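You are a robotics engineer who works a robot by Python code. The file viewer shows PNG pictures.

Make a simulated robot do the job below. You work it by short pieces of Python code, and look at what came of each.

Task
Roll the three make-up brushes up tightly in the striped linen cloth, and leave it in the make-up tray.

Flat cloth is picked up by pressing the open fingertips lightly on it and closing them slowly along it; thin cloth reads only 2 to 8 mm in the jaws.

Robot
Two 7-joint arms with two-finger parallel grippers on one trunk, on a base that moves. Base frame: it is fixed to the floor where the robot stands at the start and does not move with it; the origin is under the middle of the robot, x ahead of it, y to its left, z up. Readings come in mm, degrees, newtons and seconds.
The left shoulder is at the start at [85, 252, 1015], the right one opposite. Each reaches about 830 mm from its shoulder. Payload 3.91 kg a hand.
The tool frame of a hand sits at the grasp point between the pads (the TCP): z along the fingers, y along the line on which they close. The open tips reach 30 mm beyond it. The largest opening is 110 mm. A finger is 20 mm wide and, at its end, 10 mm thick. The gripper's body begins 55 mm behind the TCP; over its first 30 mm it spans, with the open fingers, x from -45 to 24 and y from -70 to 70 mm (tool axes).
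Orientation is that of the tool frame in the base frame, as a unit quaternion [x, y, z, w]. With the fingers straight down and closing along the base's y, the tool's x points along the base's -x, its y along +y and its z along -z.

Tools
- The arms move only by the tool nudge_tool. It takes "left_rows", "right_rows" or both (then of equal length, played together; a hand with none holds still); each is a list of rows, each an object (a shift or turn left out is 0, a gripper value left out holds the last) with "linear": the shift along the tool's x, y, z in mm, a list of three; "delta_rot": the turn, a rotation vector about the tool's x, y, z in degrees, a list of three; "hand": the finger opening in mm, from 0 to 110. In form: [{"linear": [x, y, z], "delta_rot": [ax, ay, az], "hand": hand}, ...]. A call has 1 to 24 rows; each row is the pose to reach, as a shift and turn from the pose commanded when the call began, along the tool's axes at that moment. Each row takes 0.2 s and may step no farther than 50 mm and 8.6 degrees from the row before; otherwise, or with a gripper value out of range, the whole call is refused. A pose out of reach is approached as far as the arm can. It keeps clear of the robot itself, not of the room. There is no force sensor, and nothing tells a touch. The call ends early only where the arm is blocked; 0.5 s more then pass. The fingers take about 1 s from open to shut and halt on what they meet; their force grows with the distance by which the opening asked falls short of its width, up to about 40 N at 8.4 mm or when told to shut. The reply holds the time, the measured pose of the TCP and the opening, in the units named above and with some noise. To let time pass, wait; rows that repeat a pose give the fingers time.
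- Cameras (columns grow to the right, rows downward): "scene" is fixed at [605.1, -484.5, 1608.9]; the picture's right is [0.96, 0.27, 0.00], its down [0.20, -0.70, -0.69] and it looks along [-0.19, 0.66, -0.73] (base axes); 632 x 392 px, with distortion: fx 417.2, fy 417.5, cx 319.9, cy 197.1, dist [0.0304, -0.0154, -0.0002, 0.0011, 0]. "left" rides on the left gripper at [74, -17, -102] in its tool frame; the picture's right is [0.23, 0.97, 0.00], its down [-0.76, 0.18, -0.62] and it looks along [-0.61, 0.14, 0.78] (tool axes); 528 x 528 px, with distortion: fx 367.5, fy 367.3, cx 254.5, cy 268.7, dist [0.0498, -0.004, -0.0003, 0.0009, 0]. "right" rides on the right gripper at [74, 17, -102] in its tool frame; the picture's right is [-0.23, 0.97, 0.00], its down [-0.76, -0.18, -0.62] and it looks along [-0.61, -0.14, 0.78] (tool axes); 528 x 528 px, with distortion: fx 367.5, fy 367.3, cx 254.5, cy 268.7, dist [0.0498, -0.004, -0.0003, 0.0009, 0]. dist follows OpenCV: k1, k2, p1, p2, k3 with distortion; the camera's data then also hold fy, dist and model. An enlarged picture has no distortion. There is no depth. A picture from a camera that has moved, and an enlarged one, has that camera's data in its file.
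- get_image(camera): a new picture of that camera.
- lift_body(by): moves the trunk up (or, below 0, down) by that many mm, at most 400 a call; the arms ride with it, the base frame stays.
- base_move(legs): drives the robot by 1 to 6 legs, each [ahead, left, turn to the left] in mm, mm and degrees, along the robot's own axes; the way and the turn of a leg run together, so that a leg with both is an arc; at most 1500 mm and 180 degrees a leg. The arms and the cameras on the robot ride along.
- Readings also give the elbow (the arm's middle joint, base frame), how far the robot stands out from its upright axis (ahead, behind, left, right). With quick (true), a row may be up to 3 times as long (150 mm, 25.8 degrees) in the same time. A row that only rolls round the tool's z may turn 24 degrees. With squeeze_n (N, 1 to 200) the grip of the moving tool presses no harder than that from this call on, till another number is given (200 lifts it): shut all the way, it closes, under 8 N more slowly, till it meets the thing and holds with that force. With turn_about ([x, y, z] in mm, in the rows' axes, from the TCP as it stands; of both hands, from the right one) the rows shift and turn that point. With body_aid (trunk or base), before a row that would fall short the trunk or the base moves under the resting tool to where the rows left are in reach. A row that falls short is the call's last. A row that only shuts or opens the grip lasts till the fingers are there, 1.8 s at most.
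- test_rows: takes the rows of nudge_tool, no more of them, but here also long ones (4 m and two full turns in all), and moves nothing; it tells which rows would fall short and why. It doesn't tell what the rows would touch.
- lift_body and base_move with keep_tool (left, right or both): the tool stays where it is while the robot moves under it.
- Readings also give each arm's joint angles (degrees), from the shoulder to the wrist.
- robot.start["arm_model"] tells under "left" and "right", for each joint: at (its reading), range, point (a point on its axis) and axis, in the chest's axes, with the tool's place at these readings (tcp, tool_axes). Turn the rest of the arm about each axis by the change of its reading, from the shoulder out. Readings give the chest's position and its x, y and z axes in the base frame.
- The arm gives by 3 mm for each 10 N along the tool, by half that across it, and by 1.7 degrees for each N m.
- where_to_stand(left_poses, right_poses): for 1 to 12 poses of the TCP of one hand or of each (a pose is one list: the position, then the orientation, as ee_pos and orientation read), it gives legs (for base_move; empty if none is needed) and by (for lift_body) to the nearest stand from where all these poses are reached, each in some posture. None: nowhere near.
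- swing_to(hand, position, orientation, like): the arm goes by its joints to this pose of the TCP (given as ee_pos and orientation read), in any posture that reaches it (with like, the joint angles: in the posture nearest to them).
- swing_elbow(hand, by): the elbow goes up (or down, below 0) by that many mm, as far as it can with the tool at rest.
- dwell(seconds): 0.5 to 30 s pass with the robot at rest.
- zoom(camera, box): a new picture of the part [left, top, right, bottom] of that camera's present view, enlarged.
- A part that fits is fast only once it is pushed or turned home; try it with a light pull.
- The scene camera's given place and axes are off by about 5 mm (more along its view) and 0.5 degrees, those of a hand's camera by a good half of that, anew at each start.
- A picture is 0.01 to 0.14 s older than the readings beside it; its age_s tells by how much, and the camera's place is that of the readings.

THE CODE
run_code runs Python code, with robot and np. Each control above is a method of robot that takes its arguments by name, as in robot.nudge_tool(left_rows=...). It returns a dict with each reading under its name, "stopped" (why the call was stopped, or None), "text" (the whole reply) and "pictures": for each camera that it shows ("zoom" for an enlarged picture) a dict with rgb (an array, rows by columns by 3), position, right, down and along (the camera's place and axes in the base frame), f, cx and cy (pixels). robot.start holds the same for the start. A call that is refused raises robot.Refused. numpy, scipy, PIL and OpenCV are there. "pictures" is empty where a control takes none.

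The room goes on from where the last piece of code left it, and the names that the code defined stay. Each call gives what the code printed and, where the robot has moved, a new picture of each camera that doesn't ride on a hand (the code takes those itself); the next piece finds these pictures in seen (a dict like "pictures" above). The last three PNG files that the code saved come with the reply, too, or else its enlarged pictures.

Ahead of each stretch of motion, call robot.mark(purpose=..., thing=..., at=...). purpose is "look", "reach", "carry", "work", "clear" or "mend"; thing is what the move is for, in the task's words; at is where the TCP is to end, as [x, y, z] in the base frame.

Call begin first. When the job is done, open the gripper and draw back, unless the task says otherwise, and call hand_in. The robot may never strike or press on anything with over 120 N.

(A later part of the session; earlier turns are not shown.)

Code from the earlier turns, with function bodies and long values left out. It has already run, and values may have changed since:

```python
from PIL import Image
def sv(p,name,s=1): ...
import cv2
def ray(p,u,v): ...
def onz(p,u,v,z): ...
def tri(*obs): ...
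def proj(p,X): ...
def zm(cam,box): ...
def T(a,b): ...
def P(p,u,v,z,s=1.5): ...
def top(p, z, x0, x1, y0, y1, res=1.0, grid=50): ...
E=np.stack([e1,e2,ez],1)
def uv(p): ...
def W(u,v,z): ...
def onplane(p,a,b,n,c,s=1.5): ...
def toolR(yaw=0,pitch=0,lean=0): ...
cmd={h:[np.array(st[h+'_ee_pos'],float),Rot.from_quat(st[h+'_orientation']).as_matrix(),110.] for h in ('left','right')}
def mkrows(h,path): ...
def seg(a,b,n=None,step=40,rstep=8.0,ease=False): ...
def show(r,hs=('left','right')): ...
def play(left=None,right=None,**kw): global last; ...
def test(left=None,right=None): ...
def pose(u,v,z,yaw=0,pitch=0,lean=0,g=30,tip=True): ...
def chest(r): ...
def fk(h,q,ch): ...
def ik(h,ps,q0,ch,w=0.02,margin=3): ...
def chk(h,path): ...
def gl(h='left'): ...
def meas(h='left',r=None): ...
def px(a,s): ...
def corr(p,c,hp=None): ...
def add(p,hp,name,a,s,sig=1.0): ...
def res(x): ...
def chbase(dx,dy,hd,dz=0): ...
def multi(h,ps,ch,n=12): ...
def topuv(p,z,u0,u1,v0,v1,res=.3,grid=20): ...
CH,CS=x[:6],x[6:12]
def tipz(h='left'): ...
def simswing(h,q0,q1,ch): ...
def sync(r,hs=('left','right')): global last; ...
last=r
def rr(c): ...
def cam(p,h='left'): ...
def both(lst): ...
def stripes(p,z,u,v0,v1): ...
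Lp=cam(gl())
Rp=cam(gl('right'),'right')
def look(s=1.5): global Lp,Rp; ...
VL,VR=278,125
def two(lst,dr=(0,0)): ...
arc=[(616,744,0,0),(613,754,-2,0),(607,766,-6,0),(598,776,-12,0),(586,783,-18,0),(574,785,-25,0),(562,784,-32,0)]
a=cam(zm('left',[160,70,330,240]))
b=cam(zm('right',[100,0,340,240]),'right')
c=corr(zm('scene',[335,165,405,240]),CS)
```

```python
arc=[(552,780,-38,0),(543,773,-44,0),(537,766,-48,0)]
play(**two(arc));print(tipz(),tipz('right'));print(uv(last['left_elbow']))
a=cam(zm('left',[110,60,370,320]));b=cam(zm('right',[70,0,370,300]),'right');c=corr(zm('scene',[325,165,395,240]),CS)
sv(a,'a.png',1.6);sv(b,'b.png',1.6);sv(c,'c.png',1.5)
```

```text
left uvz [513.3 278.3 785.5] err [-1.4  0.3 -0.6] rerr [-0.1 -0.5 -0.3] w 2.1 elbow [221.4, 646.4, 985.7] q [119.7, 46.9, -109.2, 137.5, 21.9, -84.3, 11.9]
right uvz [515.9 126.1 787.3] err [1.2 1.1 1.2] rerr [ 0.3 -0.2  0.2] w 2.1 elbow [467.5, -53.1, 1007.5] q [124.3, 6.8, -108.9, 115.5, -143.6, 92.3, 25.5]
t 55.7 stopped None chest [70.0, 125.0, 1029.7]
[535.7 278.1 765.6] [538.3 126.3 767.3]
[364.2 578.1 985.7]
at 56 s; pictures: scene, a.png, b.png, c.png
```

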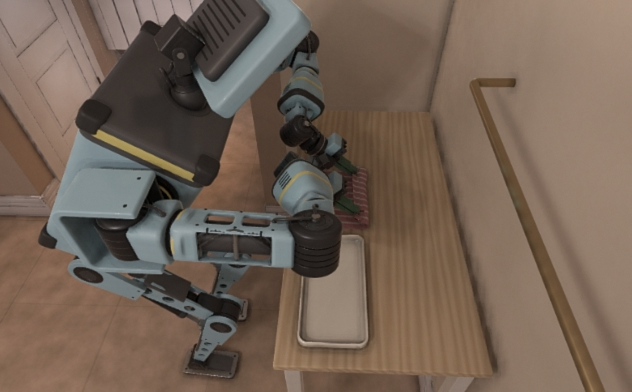

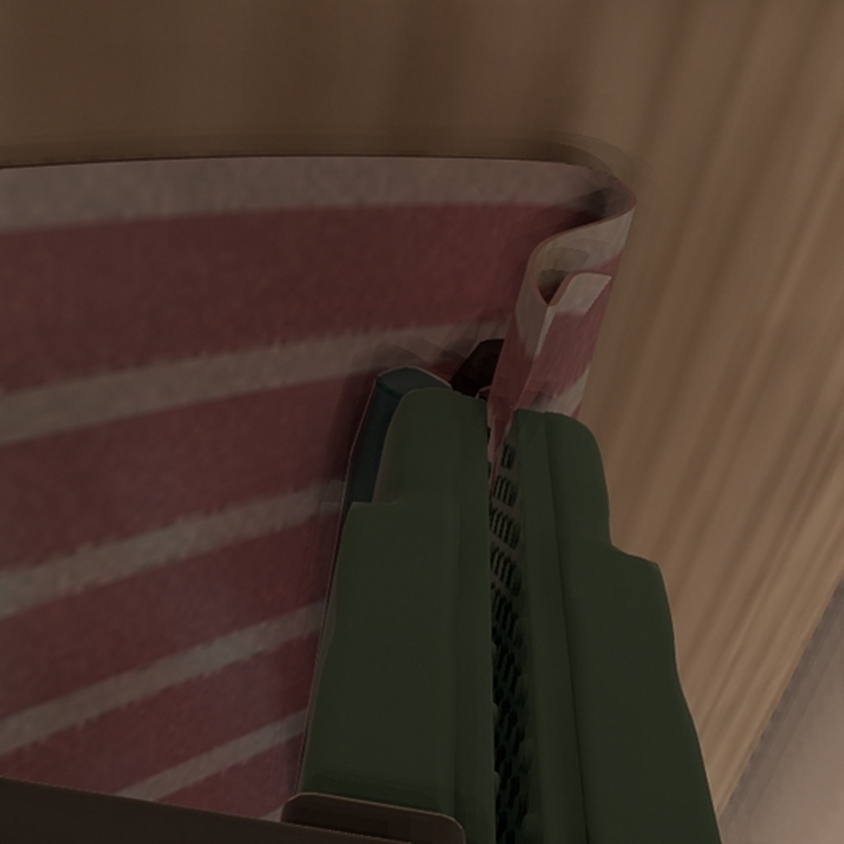

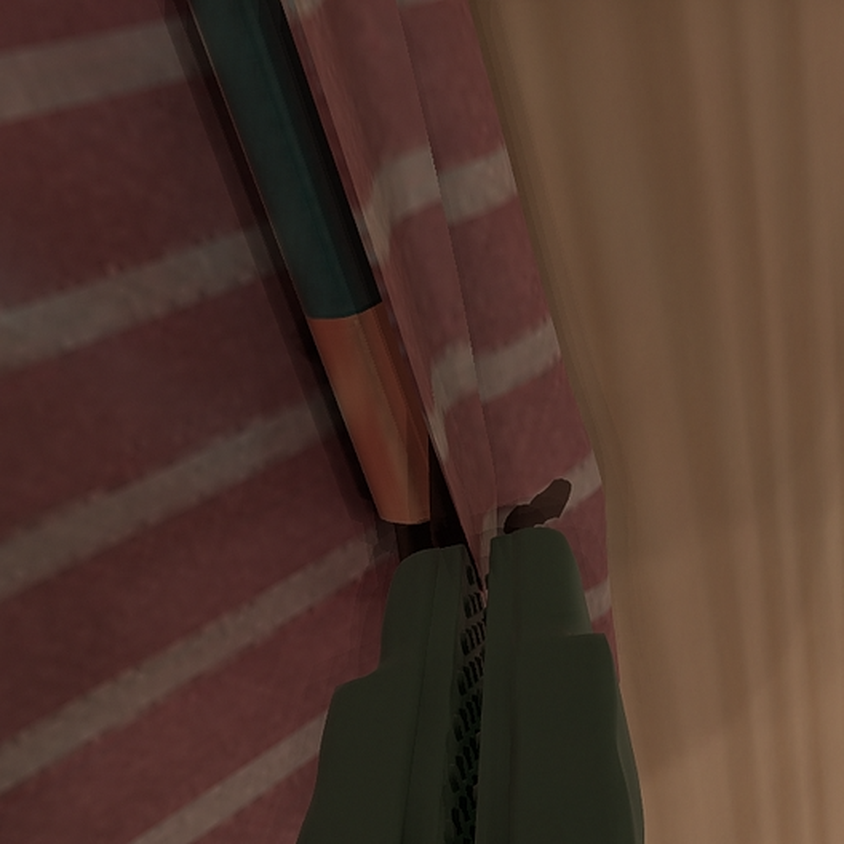

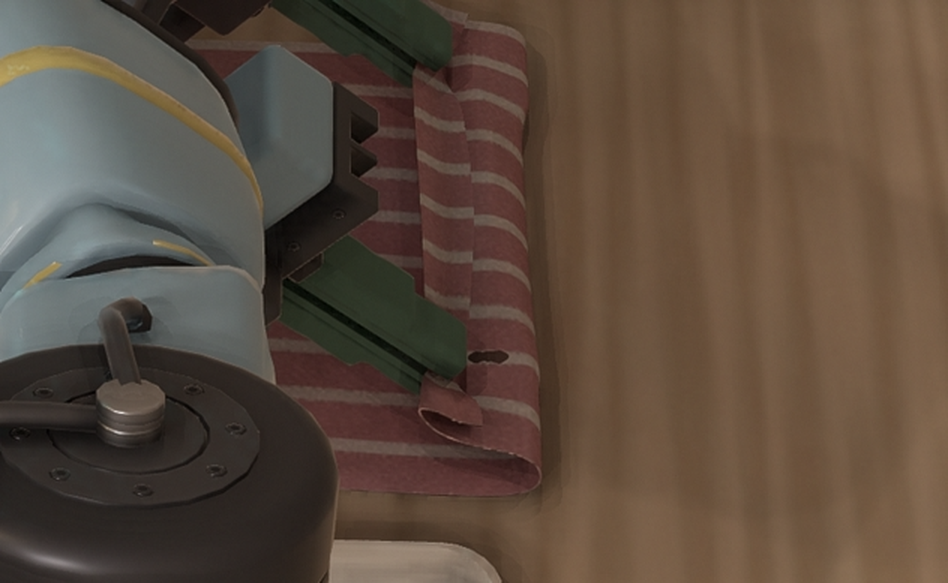

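```python
def side(p,v,u0,u1,z0=725,z1=800,res=.12,grid=10):
    us=np.arange(u0,u1,res);zs=np.arange(z1,z0,-res)
    U,Zz=np.meshgrid(us,zs)
    X=np.stack([U.ravel(),np.full(U.size,v),Zz.ravel()],1)@E.T
    q=proj(p,X).reshape(U.shape+(2,)).astype(np.float32)
    im=np.ascontiguousarray(cv2.remap(p['rgb'],q[...,0],q[...,1],cv2.INTER_CUBIC))
    im=np.clip(im.astype(float)*1.5,0,255).astype(np.uint8)
    ov=im.copy()
    for x in np.arange(np.ceil(u0/grid)*grid,u1,grid):
        a=int((x-u0)/res);cv2.line(ov,(a,0),(a,im.shape[0]),(0,255,255),1);cv2.putText(im,str(int(x)),(a+2,12),0,.4,(255,255,0))
    for y in np.arange(np.ceil(z0/grid)*grid,z1,grid):
        a=int((z1-y)/res);cv2.line(ov,(0,a),(im.shape[1],a),(0,255,255),1);cv2.putText(im,str(int(y)),(2,a-2),0,.4,(255,255,0))
    return cv2.addWeighted(im,.75,ov,.25,0)
c=corr(zm('scene',[340,205,385,235]),CS)
Image.fromarray(side(c,94,500,600)).save('a.png')
Image.fromarray(side(a,307,500,600)).save('b.png')
```

```text
at 56 s; pictures: a.png, b.png
```

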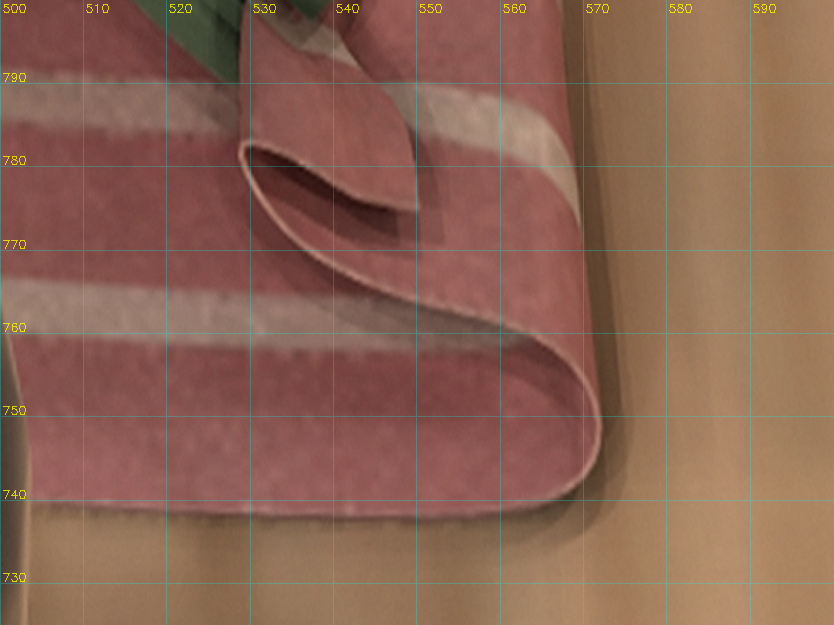

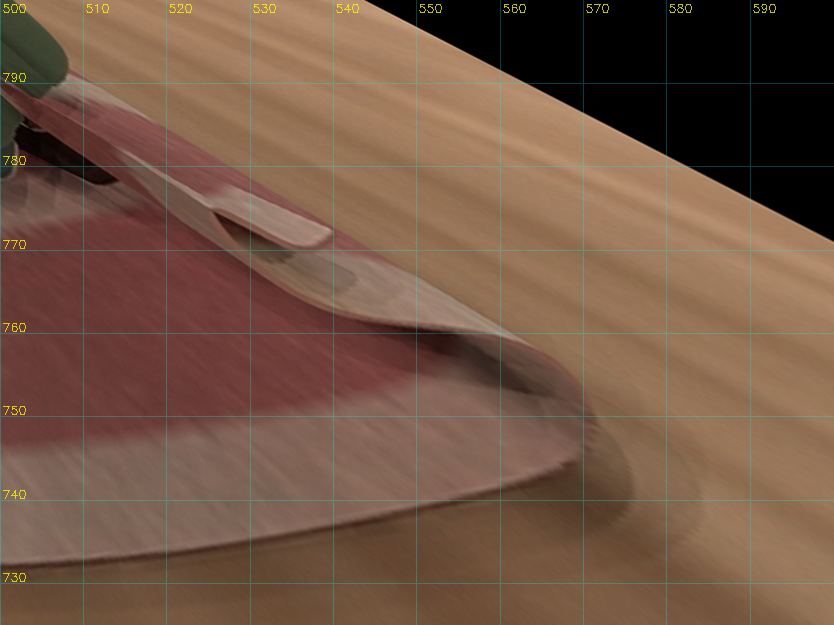

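```python
arc=[(535,762,-48,0),(535,762,-48,16),(527,761,-42,16),(516,762,-35,16),(506,767,-28,18),(502,780,-21,22),(505,800,-14,26)]
robot.mark(purpose='clear',thing='striped linen cloth (lay the flap down)',at=[float(x) for x in pose(505,VL,800,0,-14)[0]])
play(**two(arc));print(tipz(),tipz('right'))
look();c=corr(zm('scene',[320,165,400,240]),CS);sv(c,'c.png',1.5)
```

```text
left uvz [498.7 280.1 829.7] err [1.  2.1 0.6] rerr [ 0.1  0.  -0. ] w 25.7 elbow [224.5, 646.8, 1041.0] q [131.0, 46.4, -97.5, 125.9, 77.8, -82.7, -8.8]
right uvz [497.  126.1 829.1] err [-0.7  1.1 -0. ] rerr [0.2 0.4 0.1] w 26.1 elbow [472.2, -78.3, 1026.6] q [126.3, 11.1, -91.9, 105.3, -102.8, 88.7, 3.9]
t 57.9 stopped None chest [70.4, 125.7, 1027.5]
[506.  280.1 800.6] [504.1 126.2 799.9]
at 58 s; pictures: scene, a.png, b.png, c.png
```

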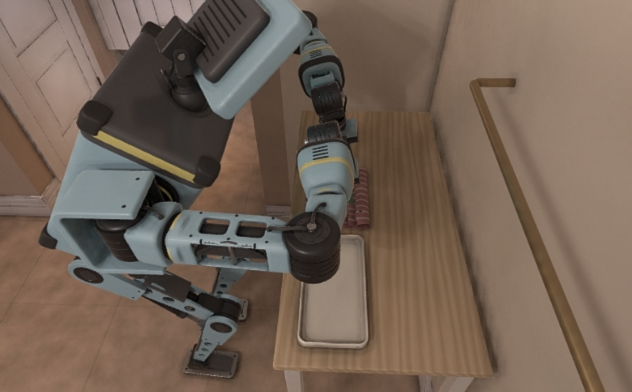

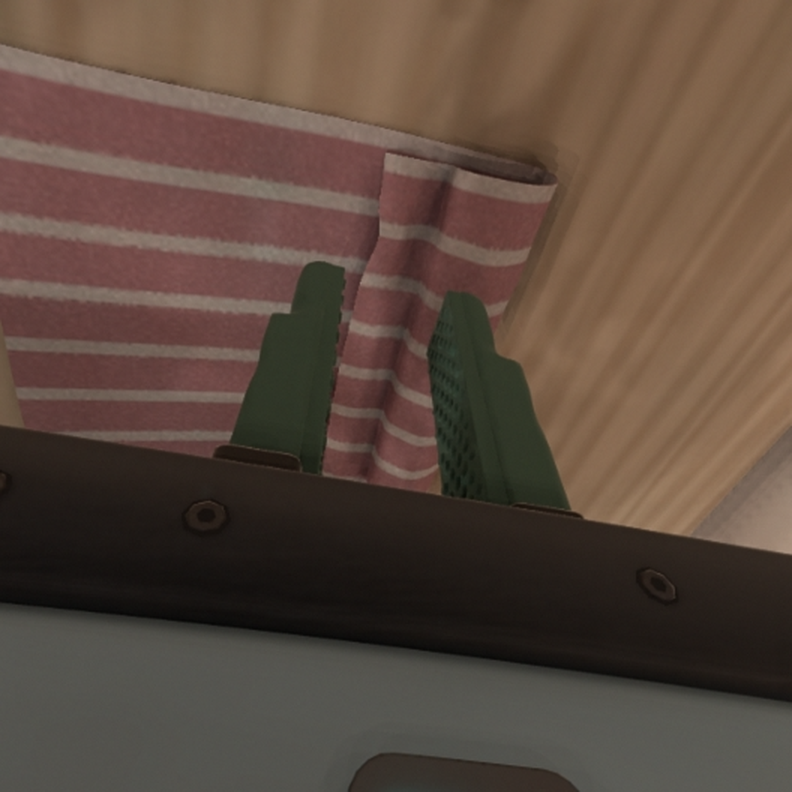

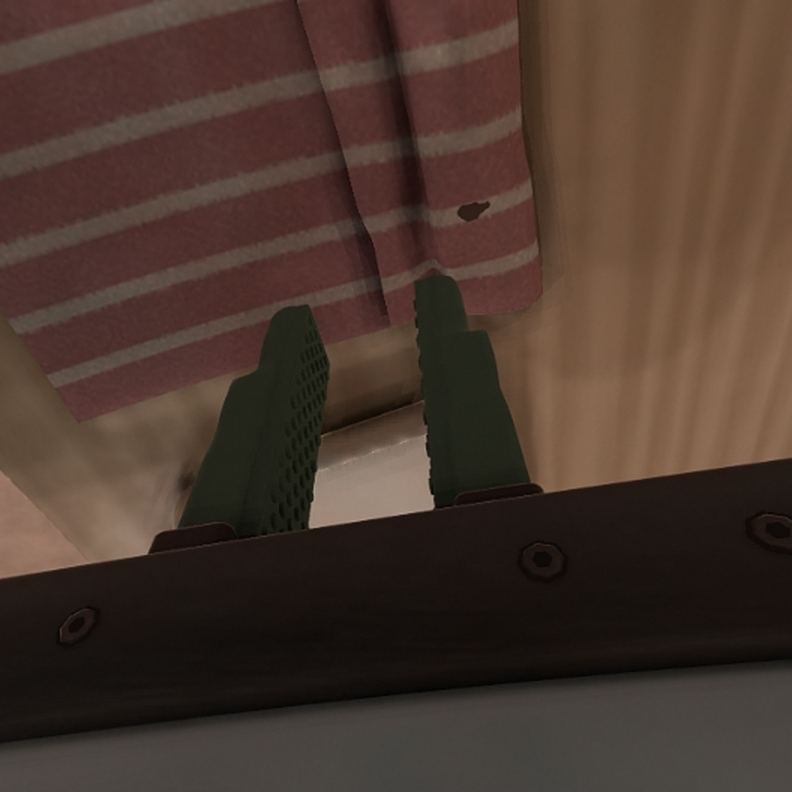

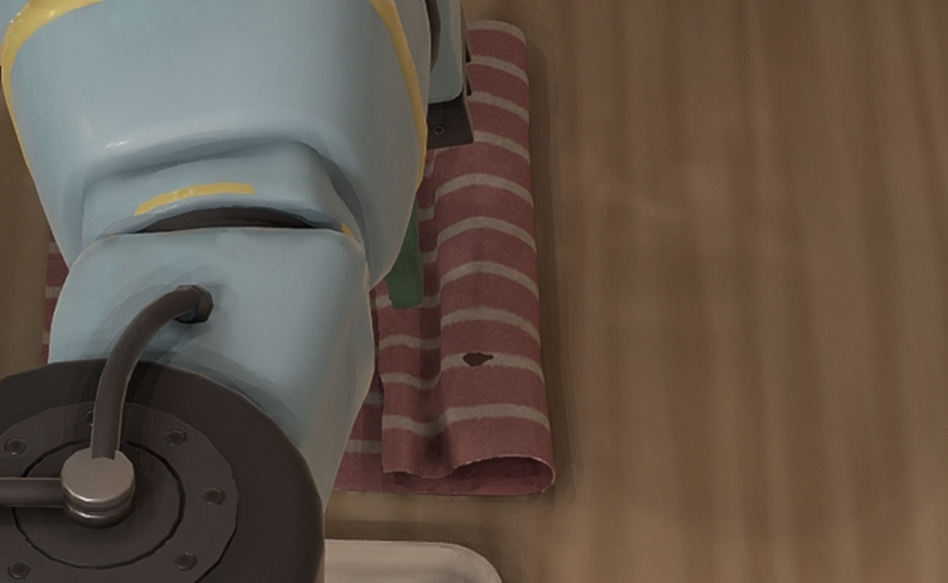

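```python
c=corr(zm('scene',[335,205,385,235]),CS)
a=cam(zm('left',[210,60,410,260]))
i1=side(c,91,490,600);i2=side(a,309,490,600)
Image.fromarray(np.vstack([i1,i2])).save('a.png')
Image.fromarray(np.hstack([topuv(Lp,745,470,620,70,330,.3,10),topuv(Rp,745,470,620,70,330,.3,10)])).save('b.png')
sv(a,'c.png',1.6)
```

```text
at 58 s; pictures: a.png, b.png, c.png
```

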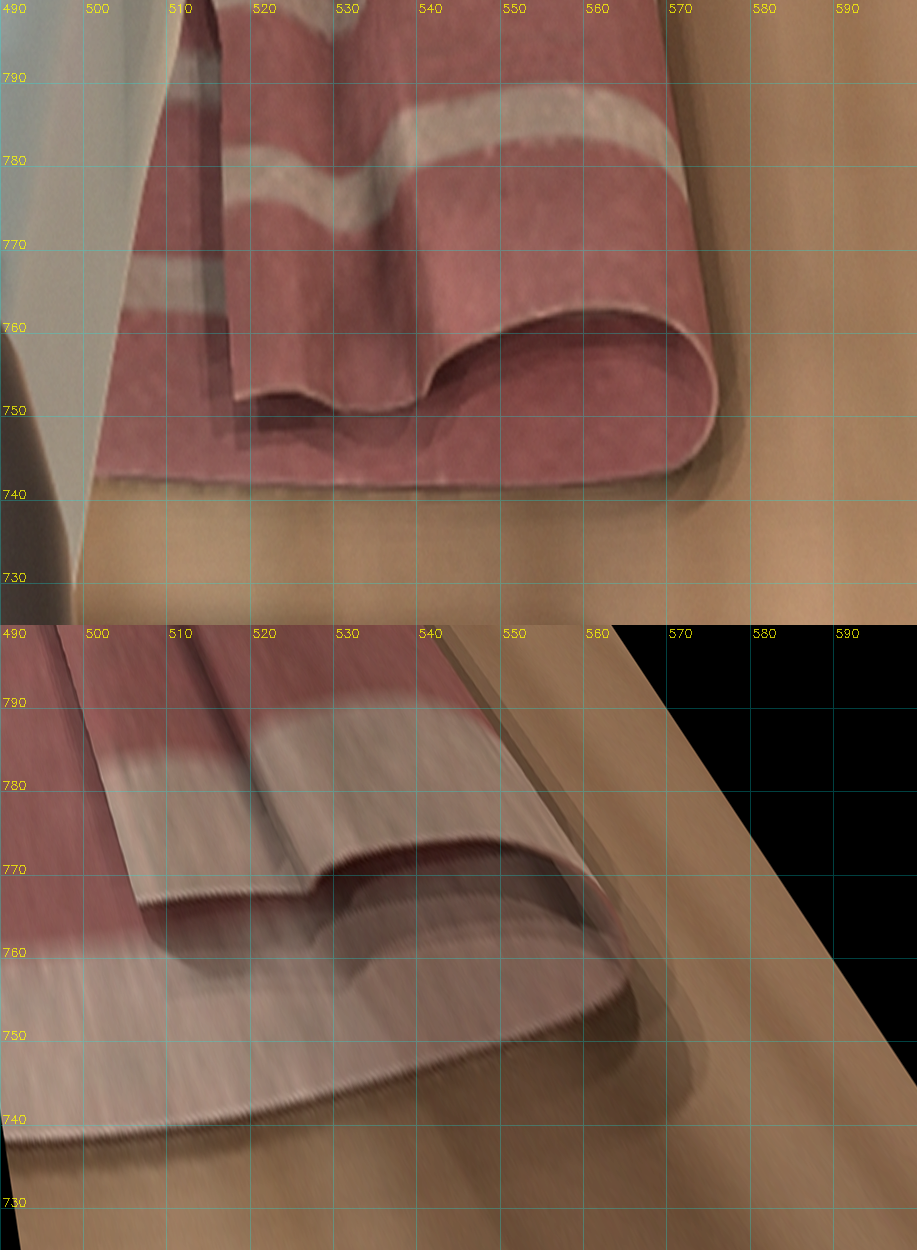

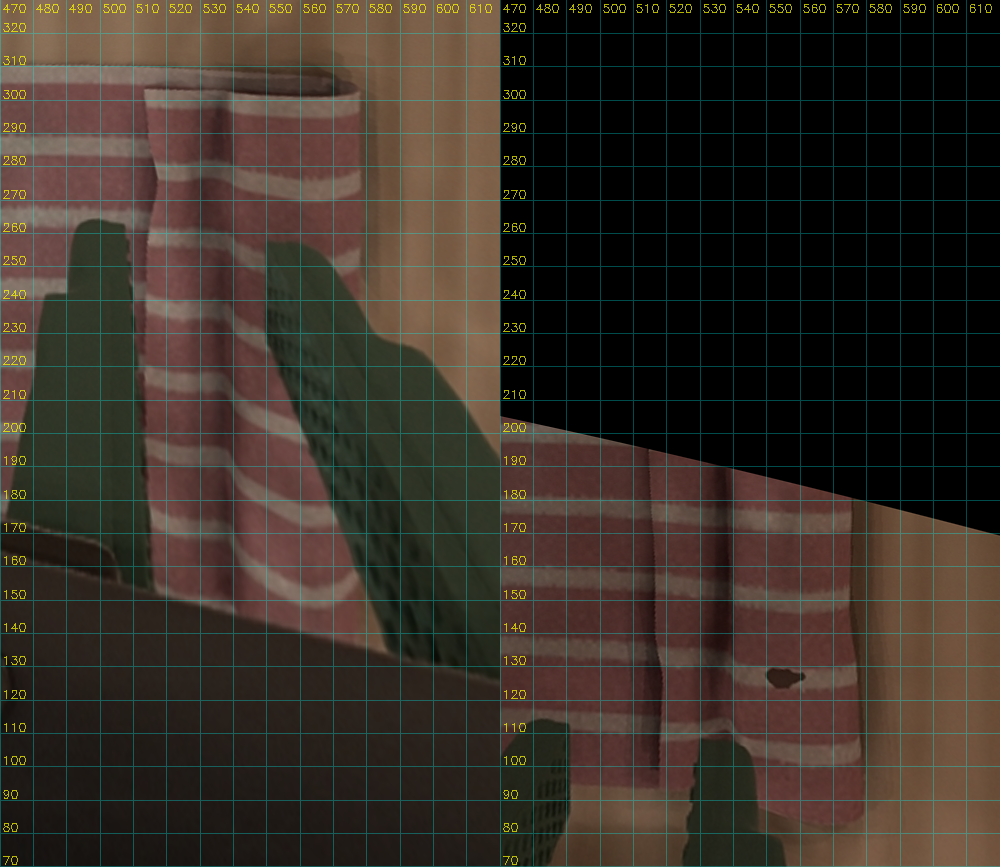

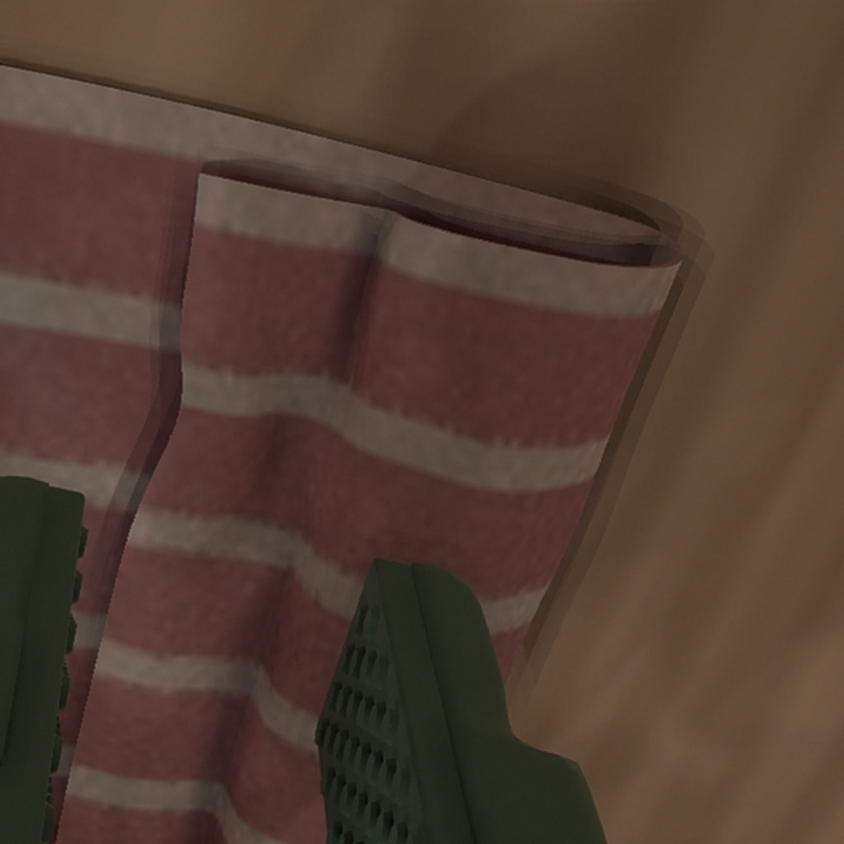

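```python
def rp(uc,v,zc,ph,lean,dl,g):
    s,c=np.sin(np.radians(ph)),np.cos(np.radians(ph))
    return pose(uc-dl*s,v,zc-dl*c,0,ph,lean,g)
def boxpts(x,y,z): return np.array([[a,b,c] for a in x for b in y for c in z],float)
def handpts(h,ps):
    sy=-17 if h=='left' else 17
    P_=np.vstack([boxpts((-24,24),(-70,70),(-105,-55)),boxpts((-45,-24),(-20,20),(-110,-60)),boxpts((-40,40),(-40,40),(-230,-105)),boxpts((60,90),(sy-15,sy+15),(-118,-86)),boxpts((-10,10),(-ps[2]/2-9,ps[2]/2+9),(0,30))])
    return (ps[0]+P_@ps[1].T)@E
chn=chest(last)
for h,v,lns in (('left',237,(10,20)),('right',170,(-20,-28))):
  for ln in lns:
    for uc in (535,560):
        q=np.array(last[h+'_joint angles']);out=[]
        for ph in (0,20,35,42,20,0,-20,-40,-55,-62):
            ps=rp(uc,v,772,ph,ln,6,34);q,e=ik(h,ps,q,chn);
            if ph in(35,42,-55,-62): out.append(f'{ph}: e{e:.0f} {q.round(0).tolist()} low{handpts(h,ps)[:,2].min():.0f}')
        hp=handpts(h,ps);print(h,ln,uc,'vrange',hp[:,1].min().round(),hp[:,1].max().round());[print('    ',o) for o in out]
```

```text
left 10 535 vrange 208.0 351.0
     35: e0 [118.0, 27.0, -90.0, 73.0, 118.0, -100.0, -38.0] low751
     42: e0 [116.0, 23.0, -91.0, 65.0, 121.0, -106.0, -41.0] low749
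     -55: e0 [105.0, 48.0, -97.0, 138.0, 9.0, -80.0, 5.0] low746
     -62: e0 [102.0, 47.0, -100.0, 138.0, -3.0, -81.0, 7.0] low745
left 10 560 vrange 208.0 351.0
     35: e0 [117.0, 23.0, -90.0, 64.0, 116.0, -103.0, -43.0] low751
     42: e0 [116.0, 19.0, -90.0, 54.0, 119.0, -110.0, -46.0] low749
     -55: e0 [105.0, 47.0, -95.0, 133.0, 11.0, -76.0, 3.0] low746
     -62: e0 [102.0, 47.0, -97.0, 134.0, -1.0, -77.0, 5.0] low745
left 20 535 vrange 225.0 372.0
     35: e0 [115.0, 32.0, -88.0, 76.0, 122.0, -94.0, -39.0] low749
     42: e0 [114.0, 29.0, -88.0, 69.0, 125.0, -100.0, -40.0] low748
     -55: e0 [96.0, 55.0, -88.0, 138.0, 9.0, -63.0, -2.0] low745
     -62: e0 [92.0, 55.0, -89.0, 138.0, -4.0, -63.0, 0.0] low741
left 20 560 vrange 225.0 372.0
     35: e0 [115.0, 28.0, -87.0, 67.0, 121.0, -97.0, -43.0] low749
     42: e0 [114.0, 24.0, -87.0, 59.0, 124.0, -104.0, -44.0] low748
     -55: e0 [96.0, 54.0, -85.0, 133.0, 12.0, -60.0, -5.0] low745
     -62: e0 [92.0, 54.0, -86.0, 133.0, -1.0, -60.0, -2.0] low741
right -20 535 vrange 43.0 215.0
     35: e0 [110.0, 1.0, -76.0, 55.0, -70.0, 96.0, -30.0] low749
     42: e0 [109.0, -3.0, -76.0, 44.0, -67.0, 101.0, -33.0] low748
     -55: e0 [129.0, 8.0, -118.0, 119.0, -161.0, 74.0, 35.0] low745
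     -62: e0 [148.0, -11.0, -138.0, 119.0, -161.0, 73.0, 65.0] low741
right -20 560 vrange 43.0 215.0
     35: e0 [111.0, -4.0, -76.0, 42.0, -71.0, 99.0, -37.0] low749
     42: e0 [112.0, -11.0, -75.0, 25.0, -70.0, 106.0, -43.0] low748
     -55: e0 [128.0, 10.0, -117.0, 115.0, -161.0, 71.0, 31.0] low745
     -62: e0 [151.0, -14.0, -143.0, 116.0, -161.0, 67.0, 70.0] low741
right -28 535 vrange 13.0 195.0
     35: e0 [107.0, 6.0, -74.0, 62.0, -69.0, 89.0, -28.0] low748
     42: e0 [107.0, 3.0, -74.0, 53.0, -65.0, 94.0, -30.0] low747
     -55: e13 [141.0, 5.0, -128.0, 120.0, -161.0, 62.0, 47.0] low745
     -62: e20 [156.0, -19.0, -144.0, 120.0, -161.0, 66.0, 77.0] low737
right -28 560 vrange 13.0 195.0
     35: e0 [108.0, 2.0, -73.0, 51.0, -69.0, 92.0, -34.0] low748
     42: e0 [108.0, -2.0, -73.0, 40.0, -66.0, 98.0, -36.0] low747
     -55: e12 [132.0, 12.0, -120.0, 116.0, -161.0, 60.0, 33.0] low745
     -62: e23 [155.0, -16.0, -144.0, 116.0, -161.0, 62.0, 73.0] low737
at 58 s; pictures: none, as the robot has not moved
```

```python
vL,vR,lL,lR=240,168,18,-22
def LP(ph,dl,g,uc=548,zc=772): return rp(uc,vL,zc,ph,lL,dl,g)
def RP_(ph,dl,g,uc=548,zc=772): return rp(uc,vR,zc,ph,lR,dl,g)
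Ls=[LP(0,-30,48,554.5,752),LP(0,4,48,554.5,752),LP(-55,4,0),LP(-55,-12,40),LP(-30,-14,48),LP(-5,-14,48),LP(15,-14,48),LP(41,-14,48),LP(41,5,44),LP(15,5,0),LP(-5,5,0),LP(-30,5,0),LP(-55,5,0)]
Rs=[RP_(10,-40,48),RP_(35,-30,48),RP_(35,-30,48),RP_(35,5,0),RP_(15,5,0),RP_(-5,5,0),RP_(-25,5,0),RP_(-49,5,0),RP_(-49,5,0),RP_(-25,-14,48),RP_(-5,-14,48),RP_(15,-14,48),RP_(35,-14,48)]
test(left=Ls,right=Rs)
print(handpts('left',Ls[1])[:,1].min(),handpts('right',Rs[1])[:,1].max())
pl=seg(cmd['left'],LP(0,-30,48,554.5,752),n=7,ease=False);pr=seg(cmd['right'],RP_(35,-30,48),n=7)
for a,b in zip(pl,pr): print(round(handpts('left',a)[:,1].min()-handpts('right',b)[:,1].max()),handpts('left',a)[:,2].min().round(),handpts('right',b)[:,2].min().round())
print(chk('left',pl),chk('right',pr))
```

```text
every row is in reach
225.01398626046333 207.9921820747651
17 792.0 795.0
16 789.0 795.0
16 787.0 791.0
16 784.0 786.0
16 782.0 782.0
17 781.0 778.0
17 779.0 775.0
(7, [np.float64(9.46737329448671), np.float64(3.252577338807433)]) (7, [np.float64(12.82745285875483), np.float64(7.63325794330383)])
at 58 s; pictures: scene
```

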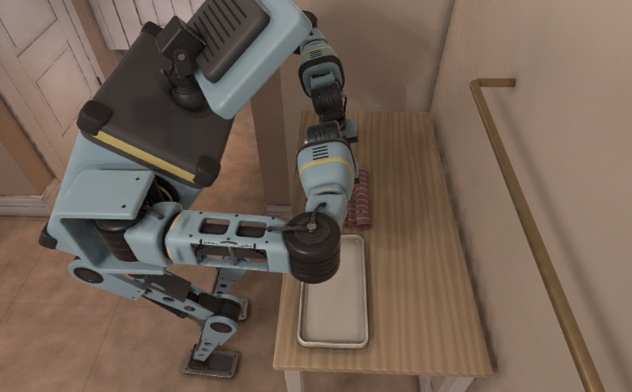

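```python
pl2=pl+[LP(0,-15,48,554.5,752),LP(0,-2,48,554.5,752),LP(0,4,48,554.5,752)]
pr2=seg(cmd['right'],RP_(35,-30,48),n=10)
print([round(handpts('left',a)[:,1].min()-handpts('right',b)[:,1].max()) for a,b in zip(pl2,pr2)])
pr2=pr+[pr[-1]]*3
robot.mark(purpose='reach',thing='bundle of cloth and brushes',at=[float(x) for x in pl2[-1][0]])
play(left=pl2,right=pr2);print(tipz(),tipz('right'))
look();c=corr(zm('scene',[320,165,400,240]),CS);sv(c,'c.png',1.5)
```

```text
[17, 16, 15, 14, 14, 14, 14, 15, 16, 17]
left uvz [554.1 252.6 777.2] err [-0.4  3.3  0.7] rerr [-0.2 -0.  -0.1] w 47.6 elbow [237.3, 635.5, 993.3] q [120.4, 43.4, -94.5, 103.1, 94.7, -67.8, -31.8]
right uvz [580.5 158.  818.8] err [-0.6  1.2 -0.6] rerr [ 0.2 -0.2  0.1] w 47.9 elbow [447.1, -1.5, 963.2] q [114.3, -3.0, -76.2, 42.3, -67.6, 98.8, -36.2]
t 60.3 stopped None chest [70.3, 125.7, 1027.8]
[554.1 243.2 748.7] [564.6 169.3 796. ]
at 60 s; pictures: scene, a.png, b.png, c.png
```

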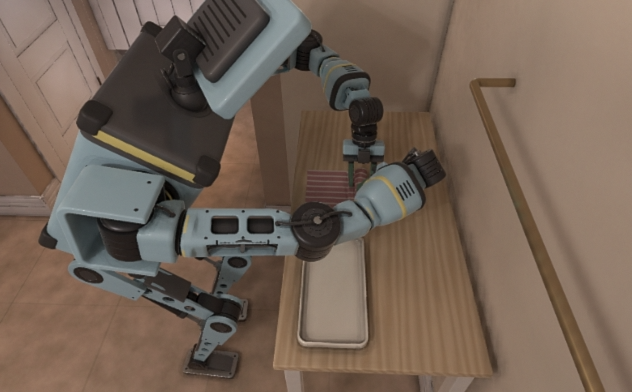

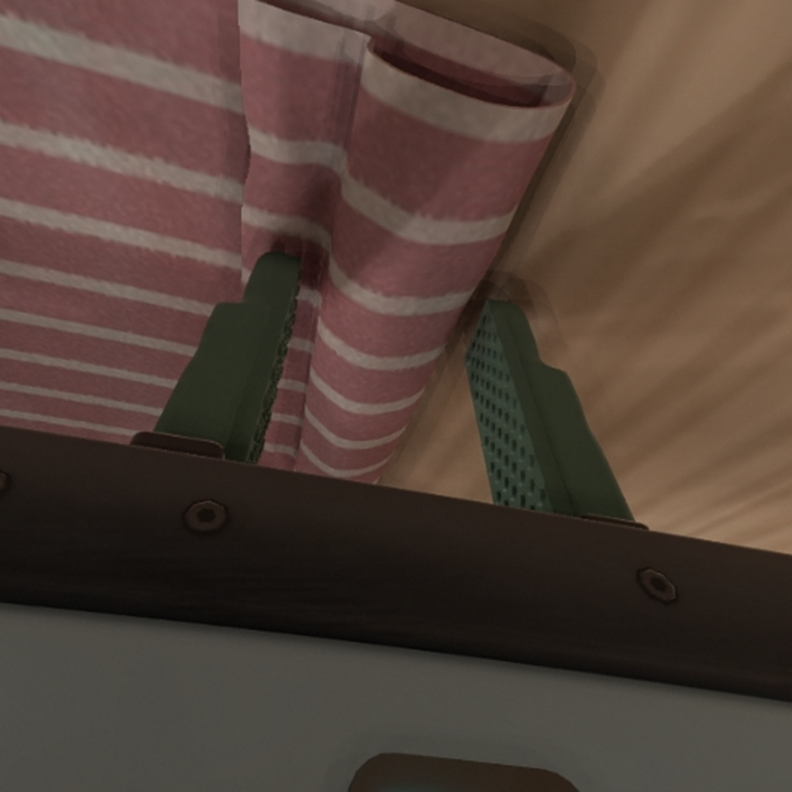

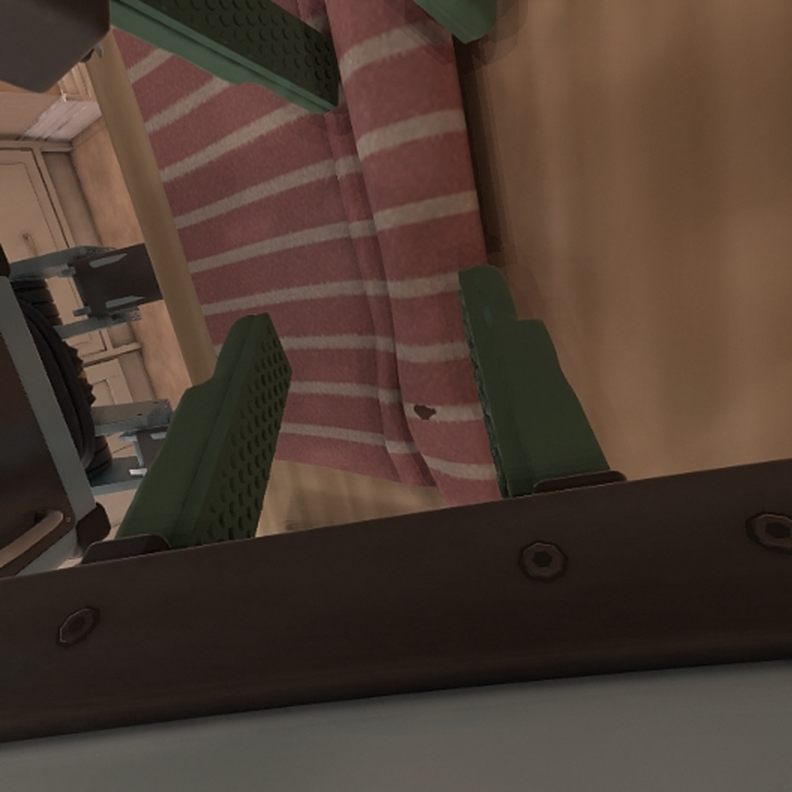

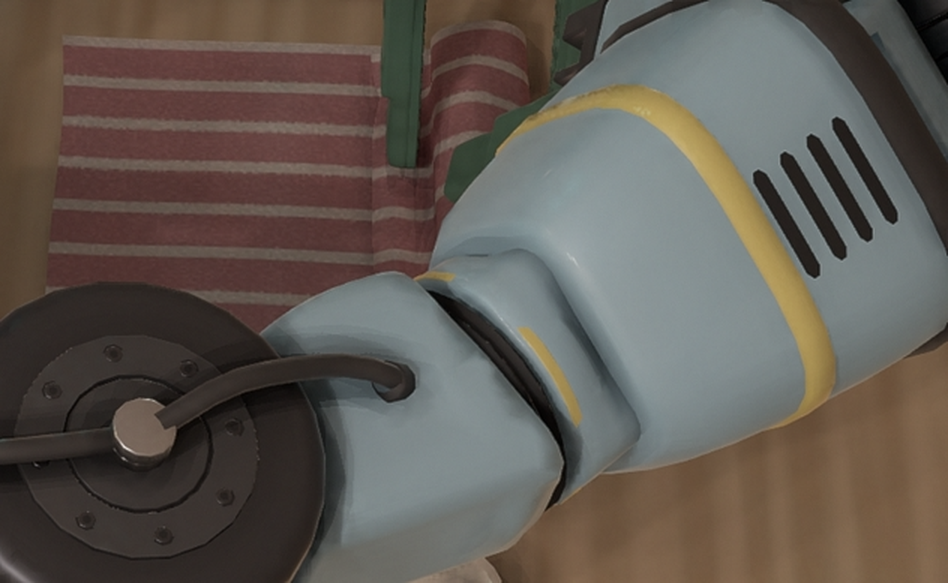

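```python
robot.mark(purpose='work',thing='roll the brushes up in the striped linen cloth',at=[float(x) for x in LP(-55,6,0)[0]])
play(left=[LP(0,6,48,554,752),LP(0,6,0,554,752)],squeeze_n=10);print(tipz())
look()
```

```text
left uvz [553.5 251.  775.5] err [-0.5  1.7  1. ] rerr [ 0.2  0.1 -0. ] w 23.9 elbow [240.0, 634.9, 994.2] q [120.3, 43.3, -94.4, 103.1, 94.5, -68.0, -31.5]
t 62.4 stopped None chest [70.0, 125.6, 1027.8]
[553.4 241.8 746.9]
at 63 s; pictures: scene, a.png, b.png
```

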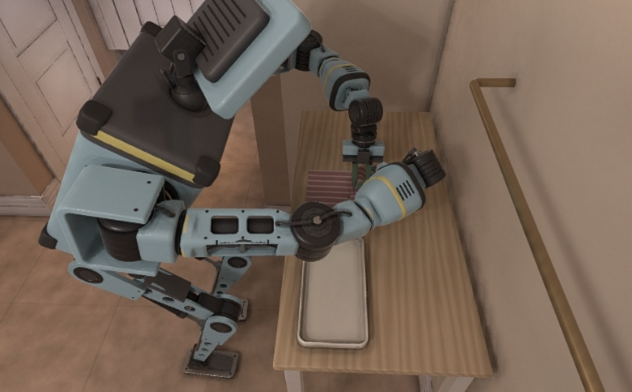

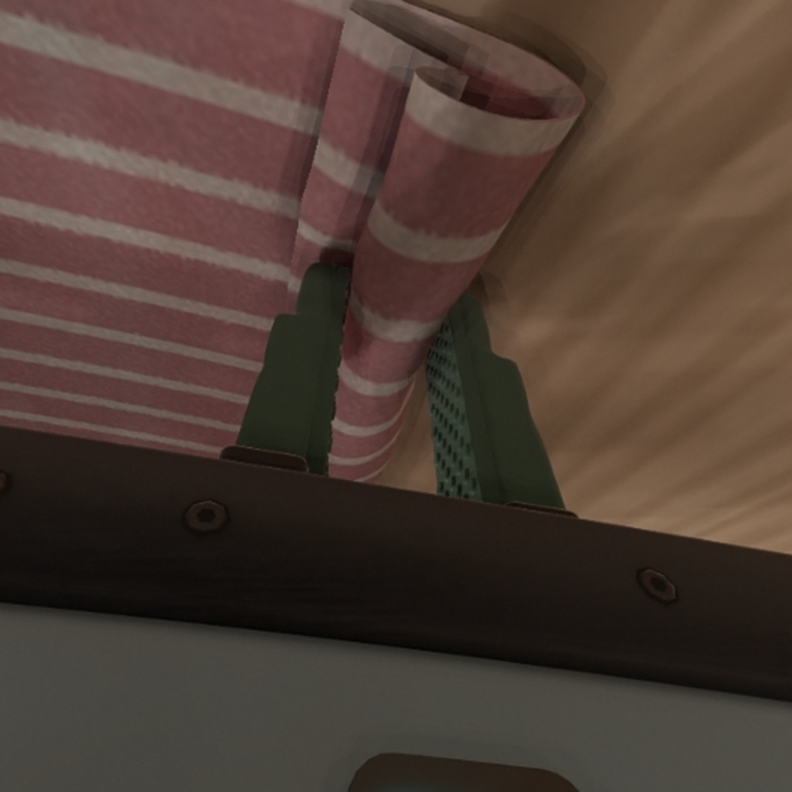

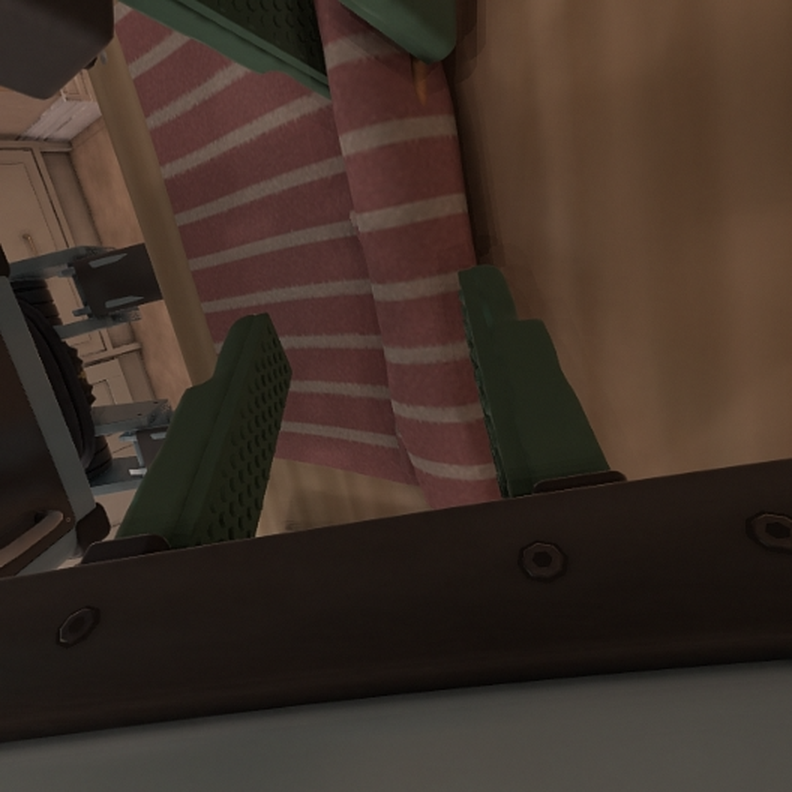

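```python
a=cam(zm('left',[170,0,410,240]));b=cam(zm('right',[170,0,340,170]),'right');c=corr(zm('scene',[340,165,380,195]),CS)
sv(a,'a.png',1.6);sv(b,'b.png',1.6);sv(c,'c.png',1.5)
```

```text
at 65 s; pictures: a.png, b.png, c.png
```

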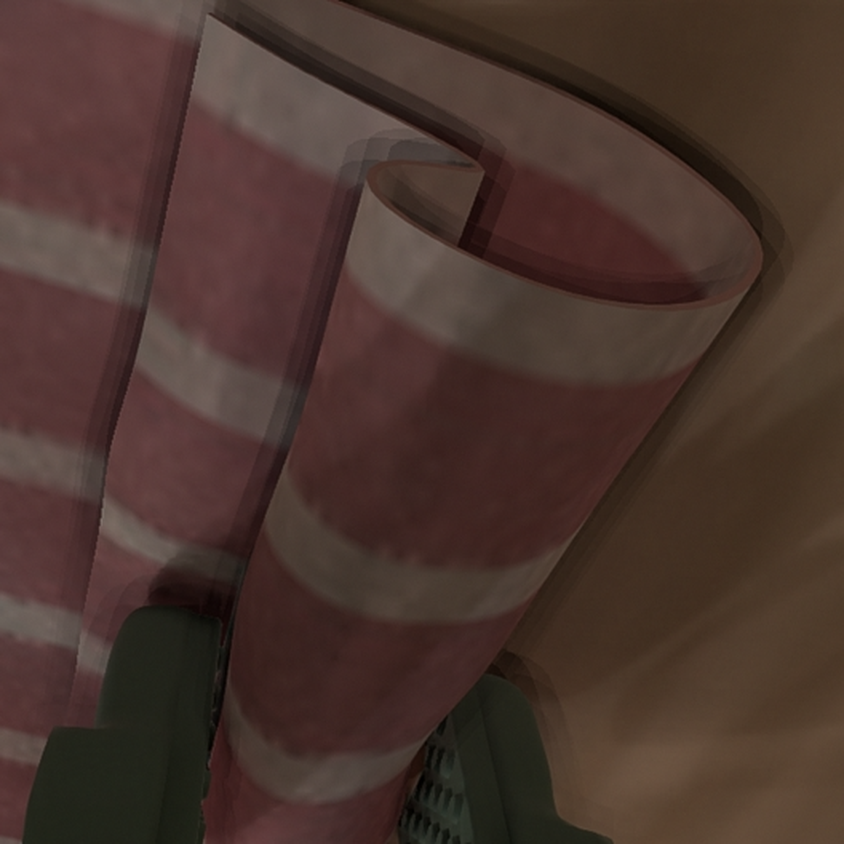

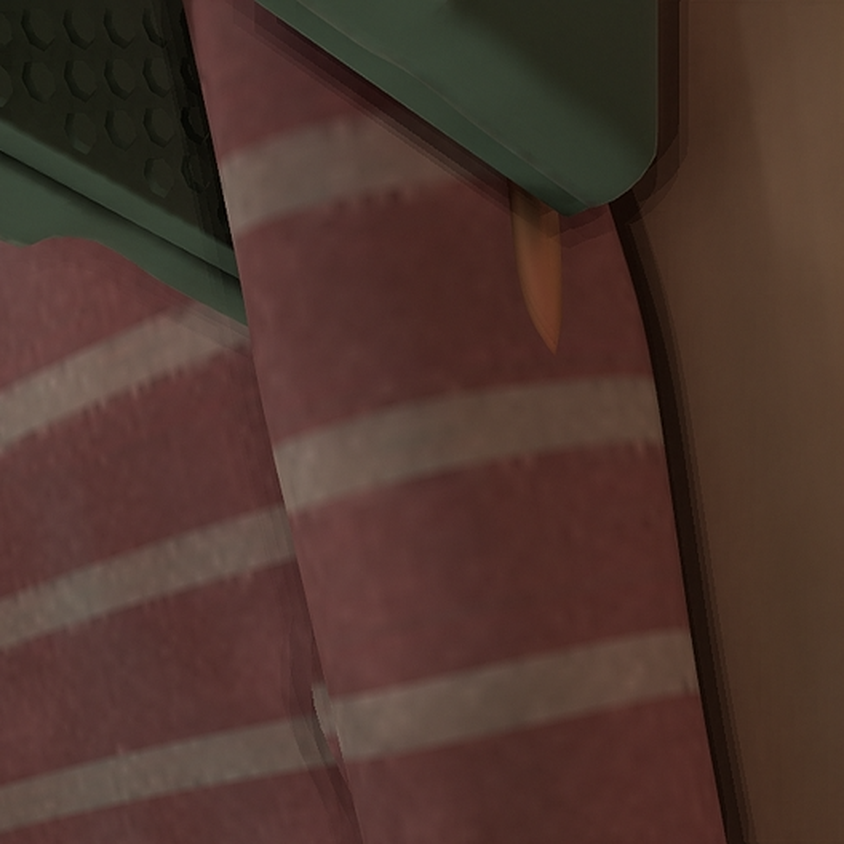

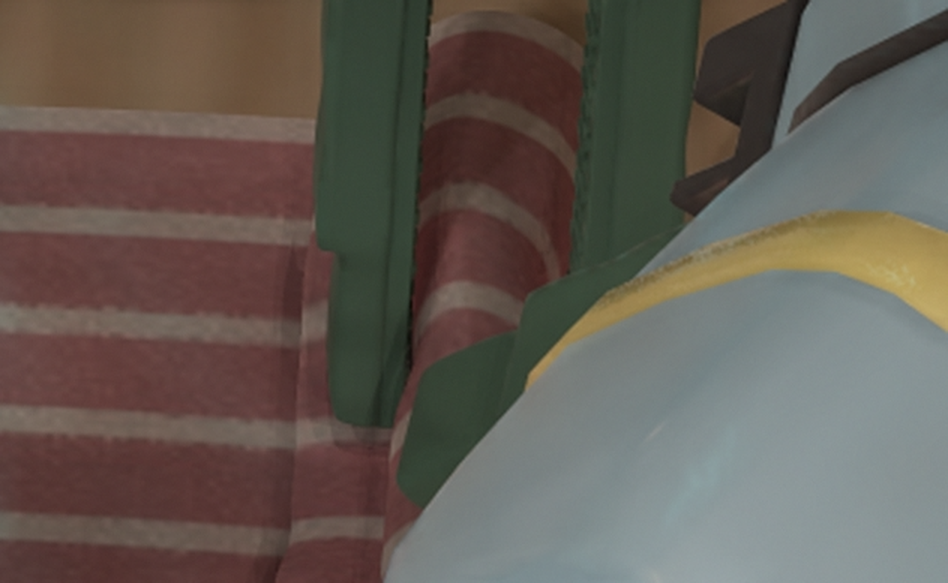

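```python
ph=[-7,-15,-23,-31,-39,-47,-55]; zc=[756,759.5,762.5,765,767,769,770]; uc=[553,552,551,550,549,548.5,548]
pl=[LP(p,6,0,u,z) for p,u,z in zip(ph,uc,zc)]
play(left=pl,squeeze_n=7);print(tipz())
look();c=corr(zm('scene',[320,165,400,240]),CS);sv(c,'c.png',1.5)
```

```text
left uvz [528.1 251.  783.5] err [-1.4  1.8  0.6] rerr [ 0.1 -0.1  0.3] w 22.8 elbow [179.3, 666.1, 944.7] q [106.6, 53.9, -98.8, 135.4, 8.4, -63.3, 4.4]
t 67.0 stopped None chest [70.0, 125.5, 1026.9]
[551.6 241.9 767.2]
at 67 s; pictures: scene, a.png, b.png, c.png
```

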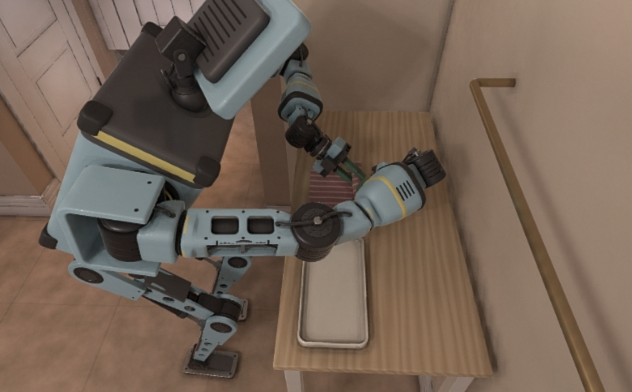

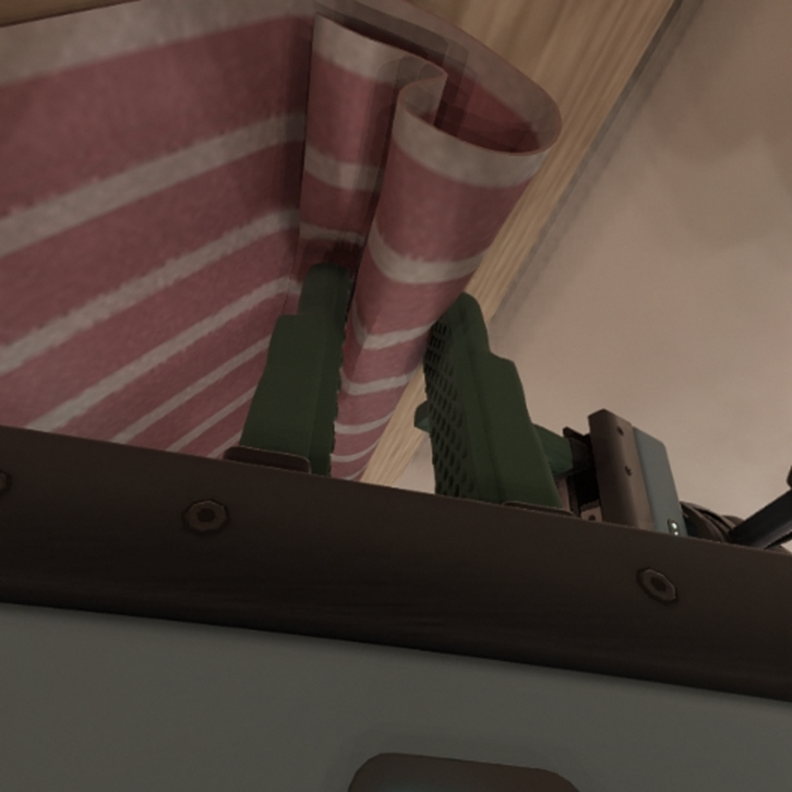

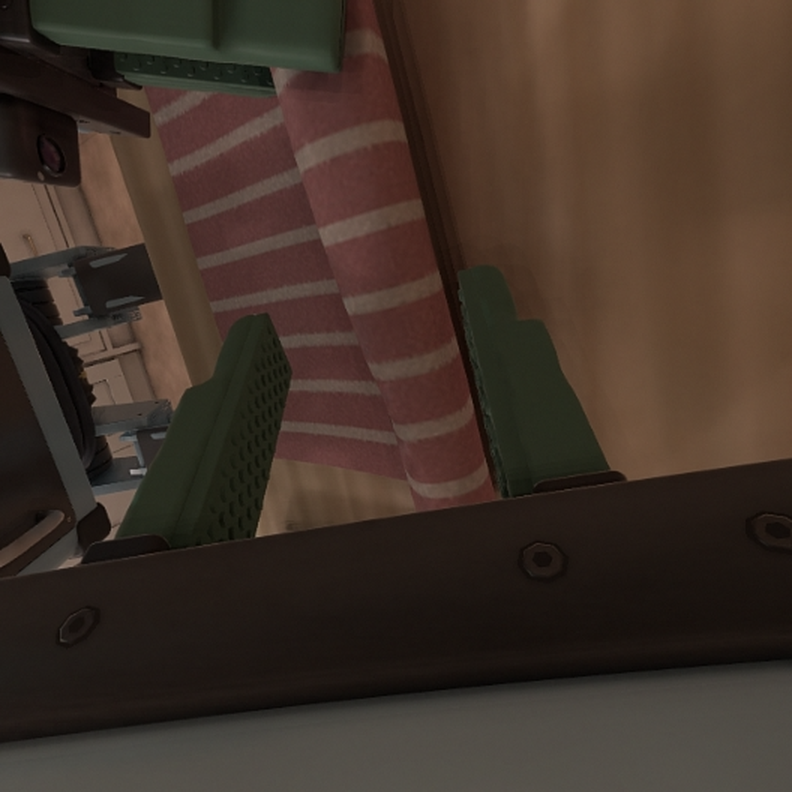

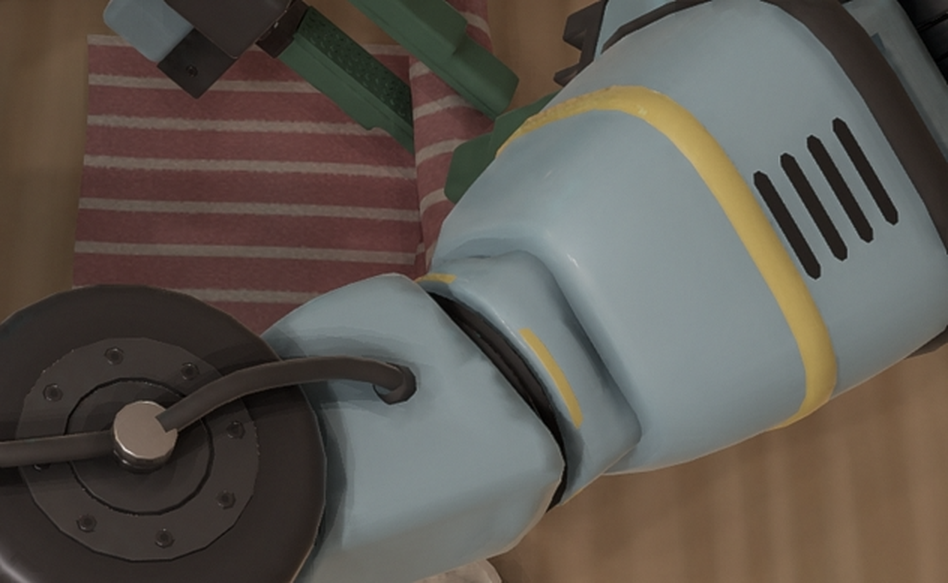

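```python
def sec(v,u0=505,u1=600,z0=730,z1=805,extra=[]):
    return np.hstack([side(p,v,u0,u1,z0,z1,.2) for p in [Lp,Rp]+extra])
Lp=cam(zm('left',[150,0,480,330]));Rp=cam(zm('right',[100,0,440,340]),'right')
Image.fromarray(np.vstack([sec(168),sec(215),sec(125)])).save('a.png')
sv(Lp,'b.png',1.8)
```

```text
at 67 s; pictures: a.png, b.png
```

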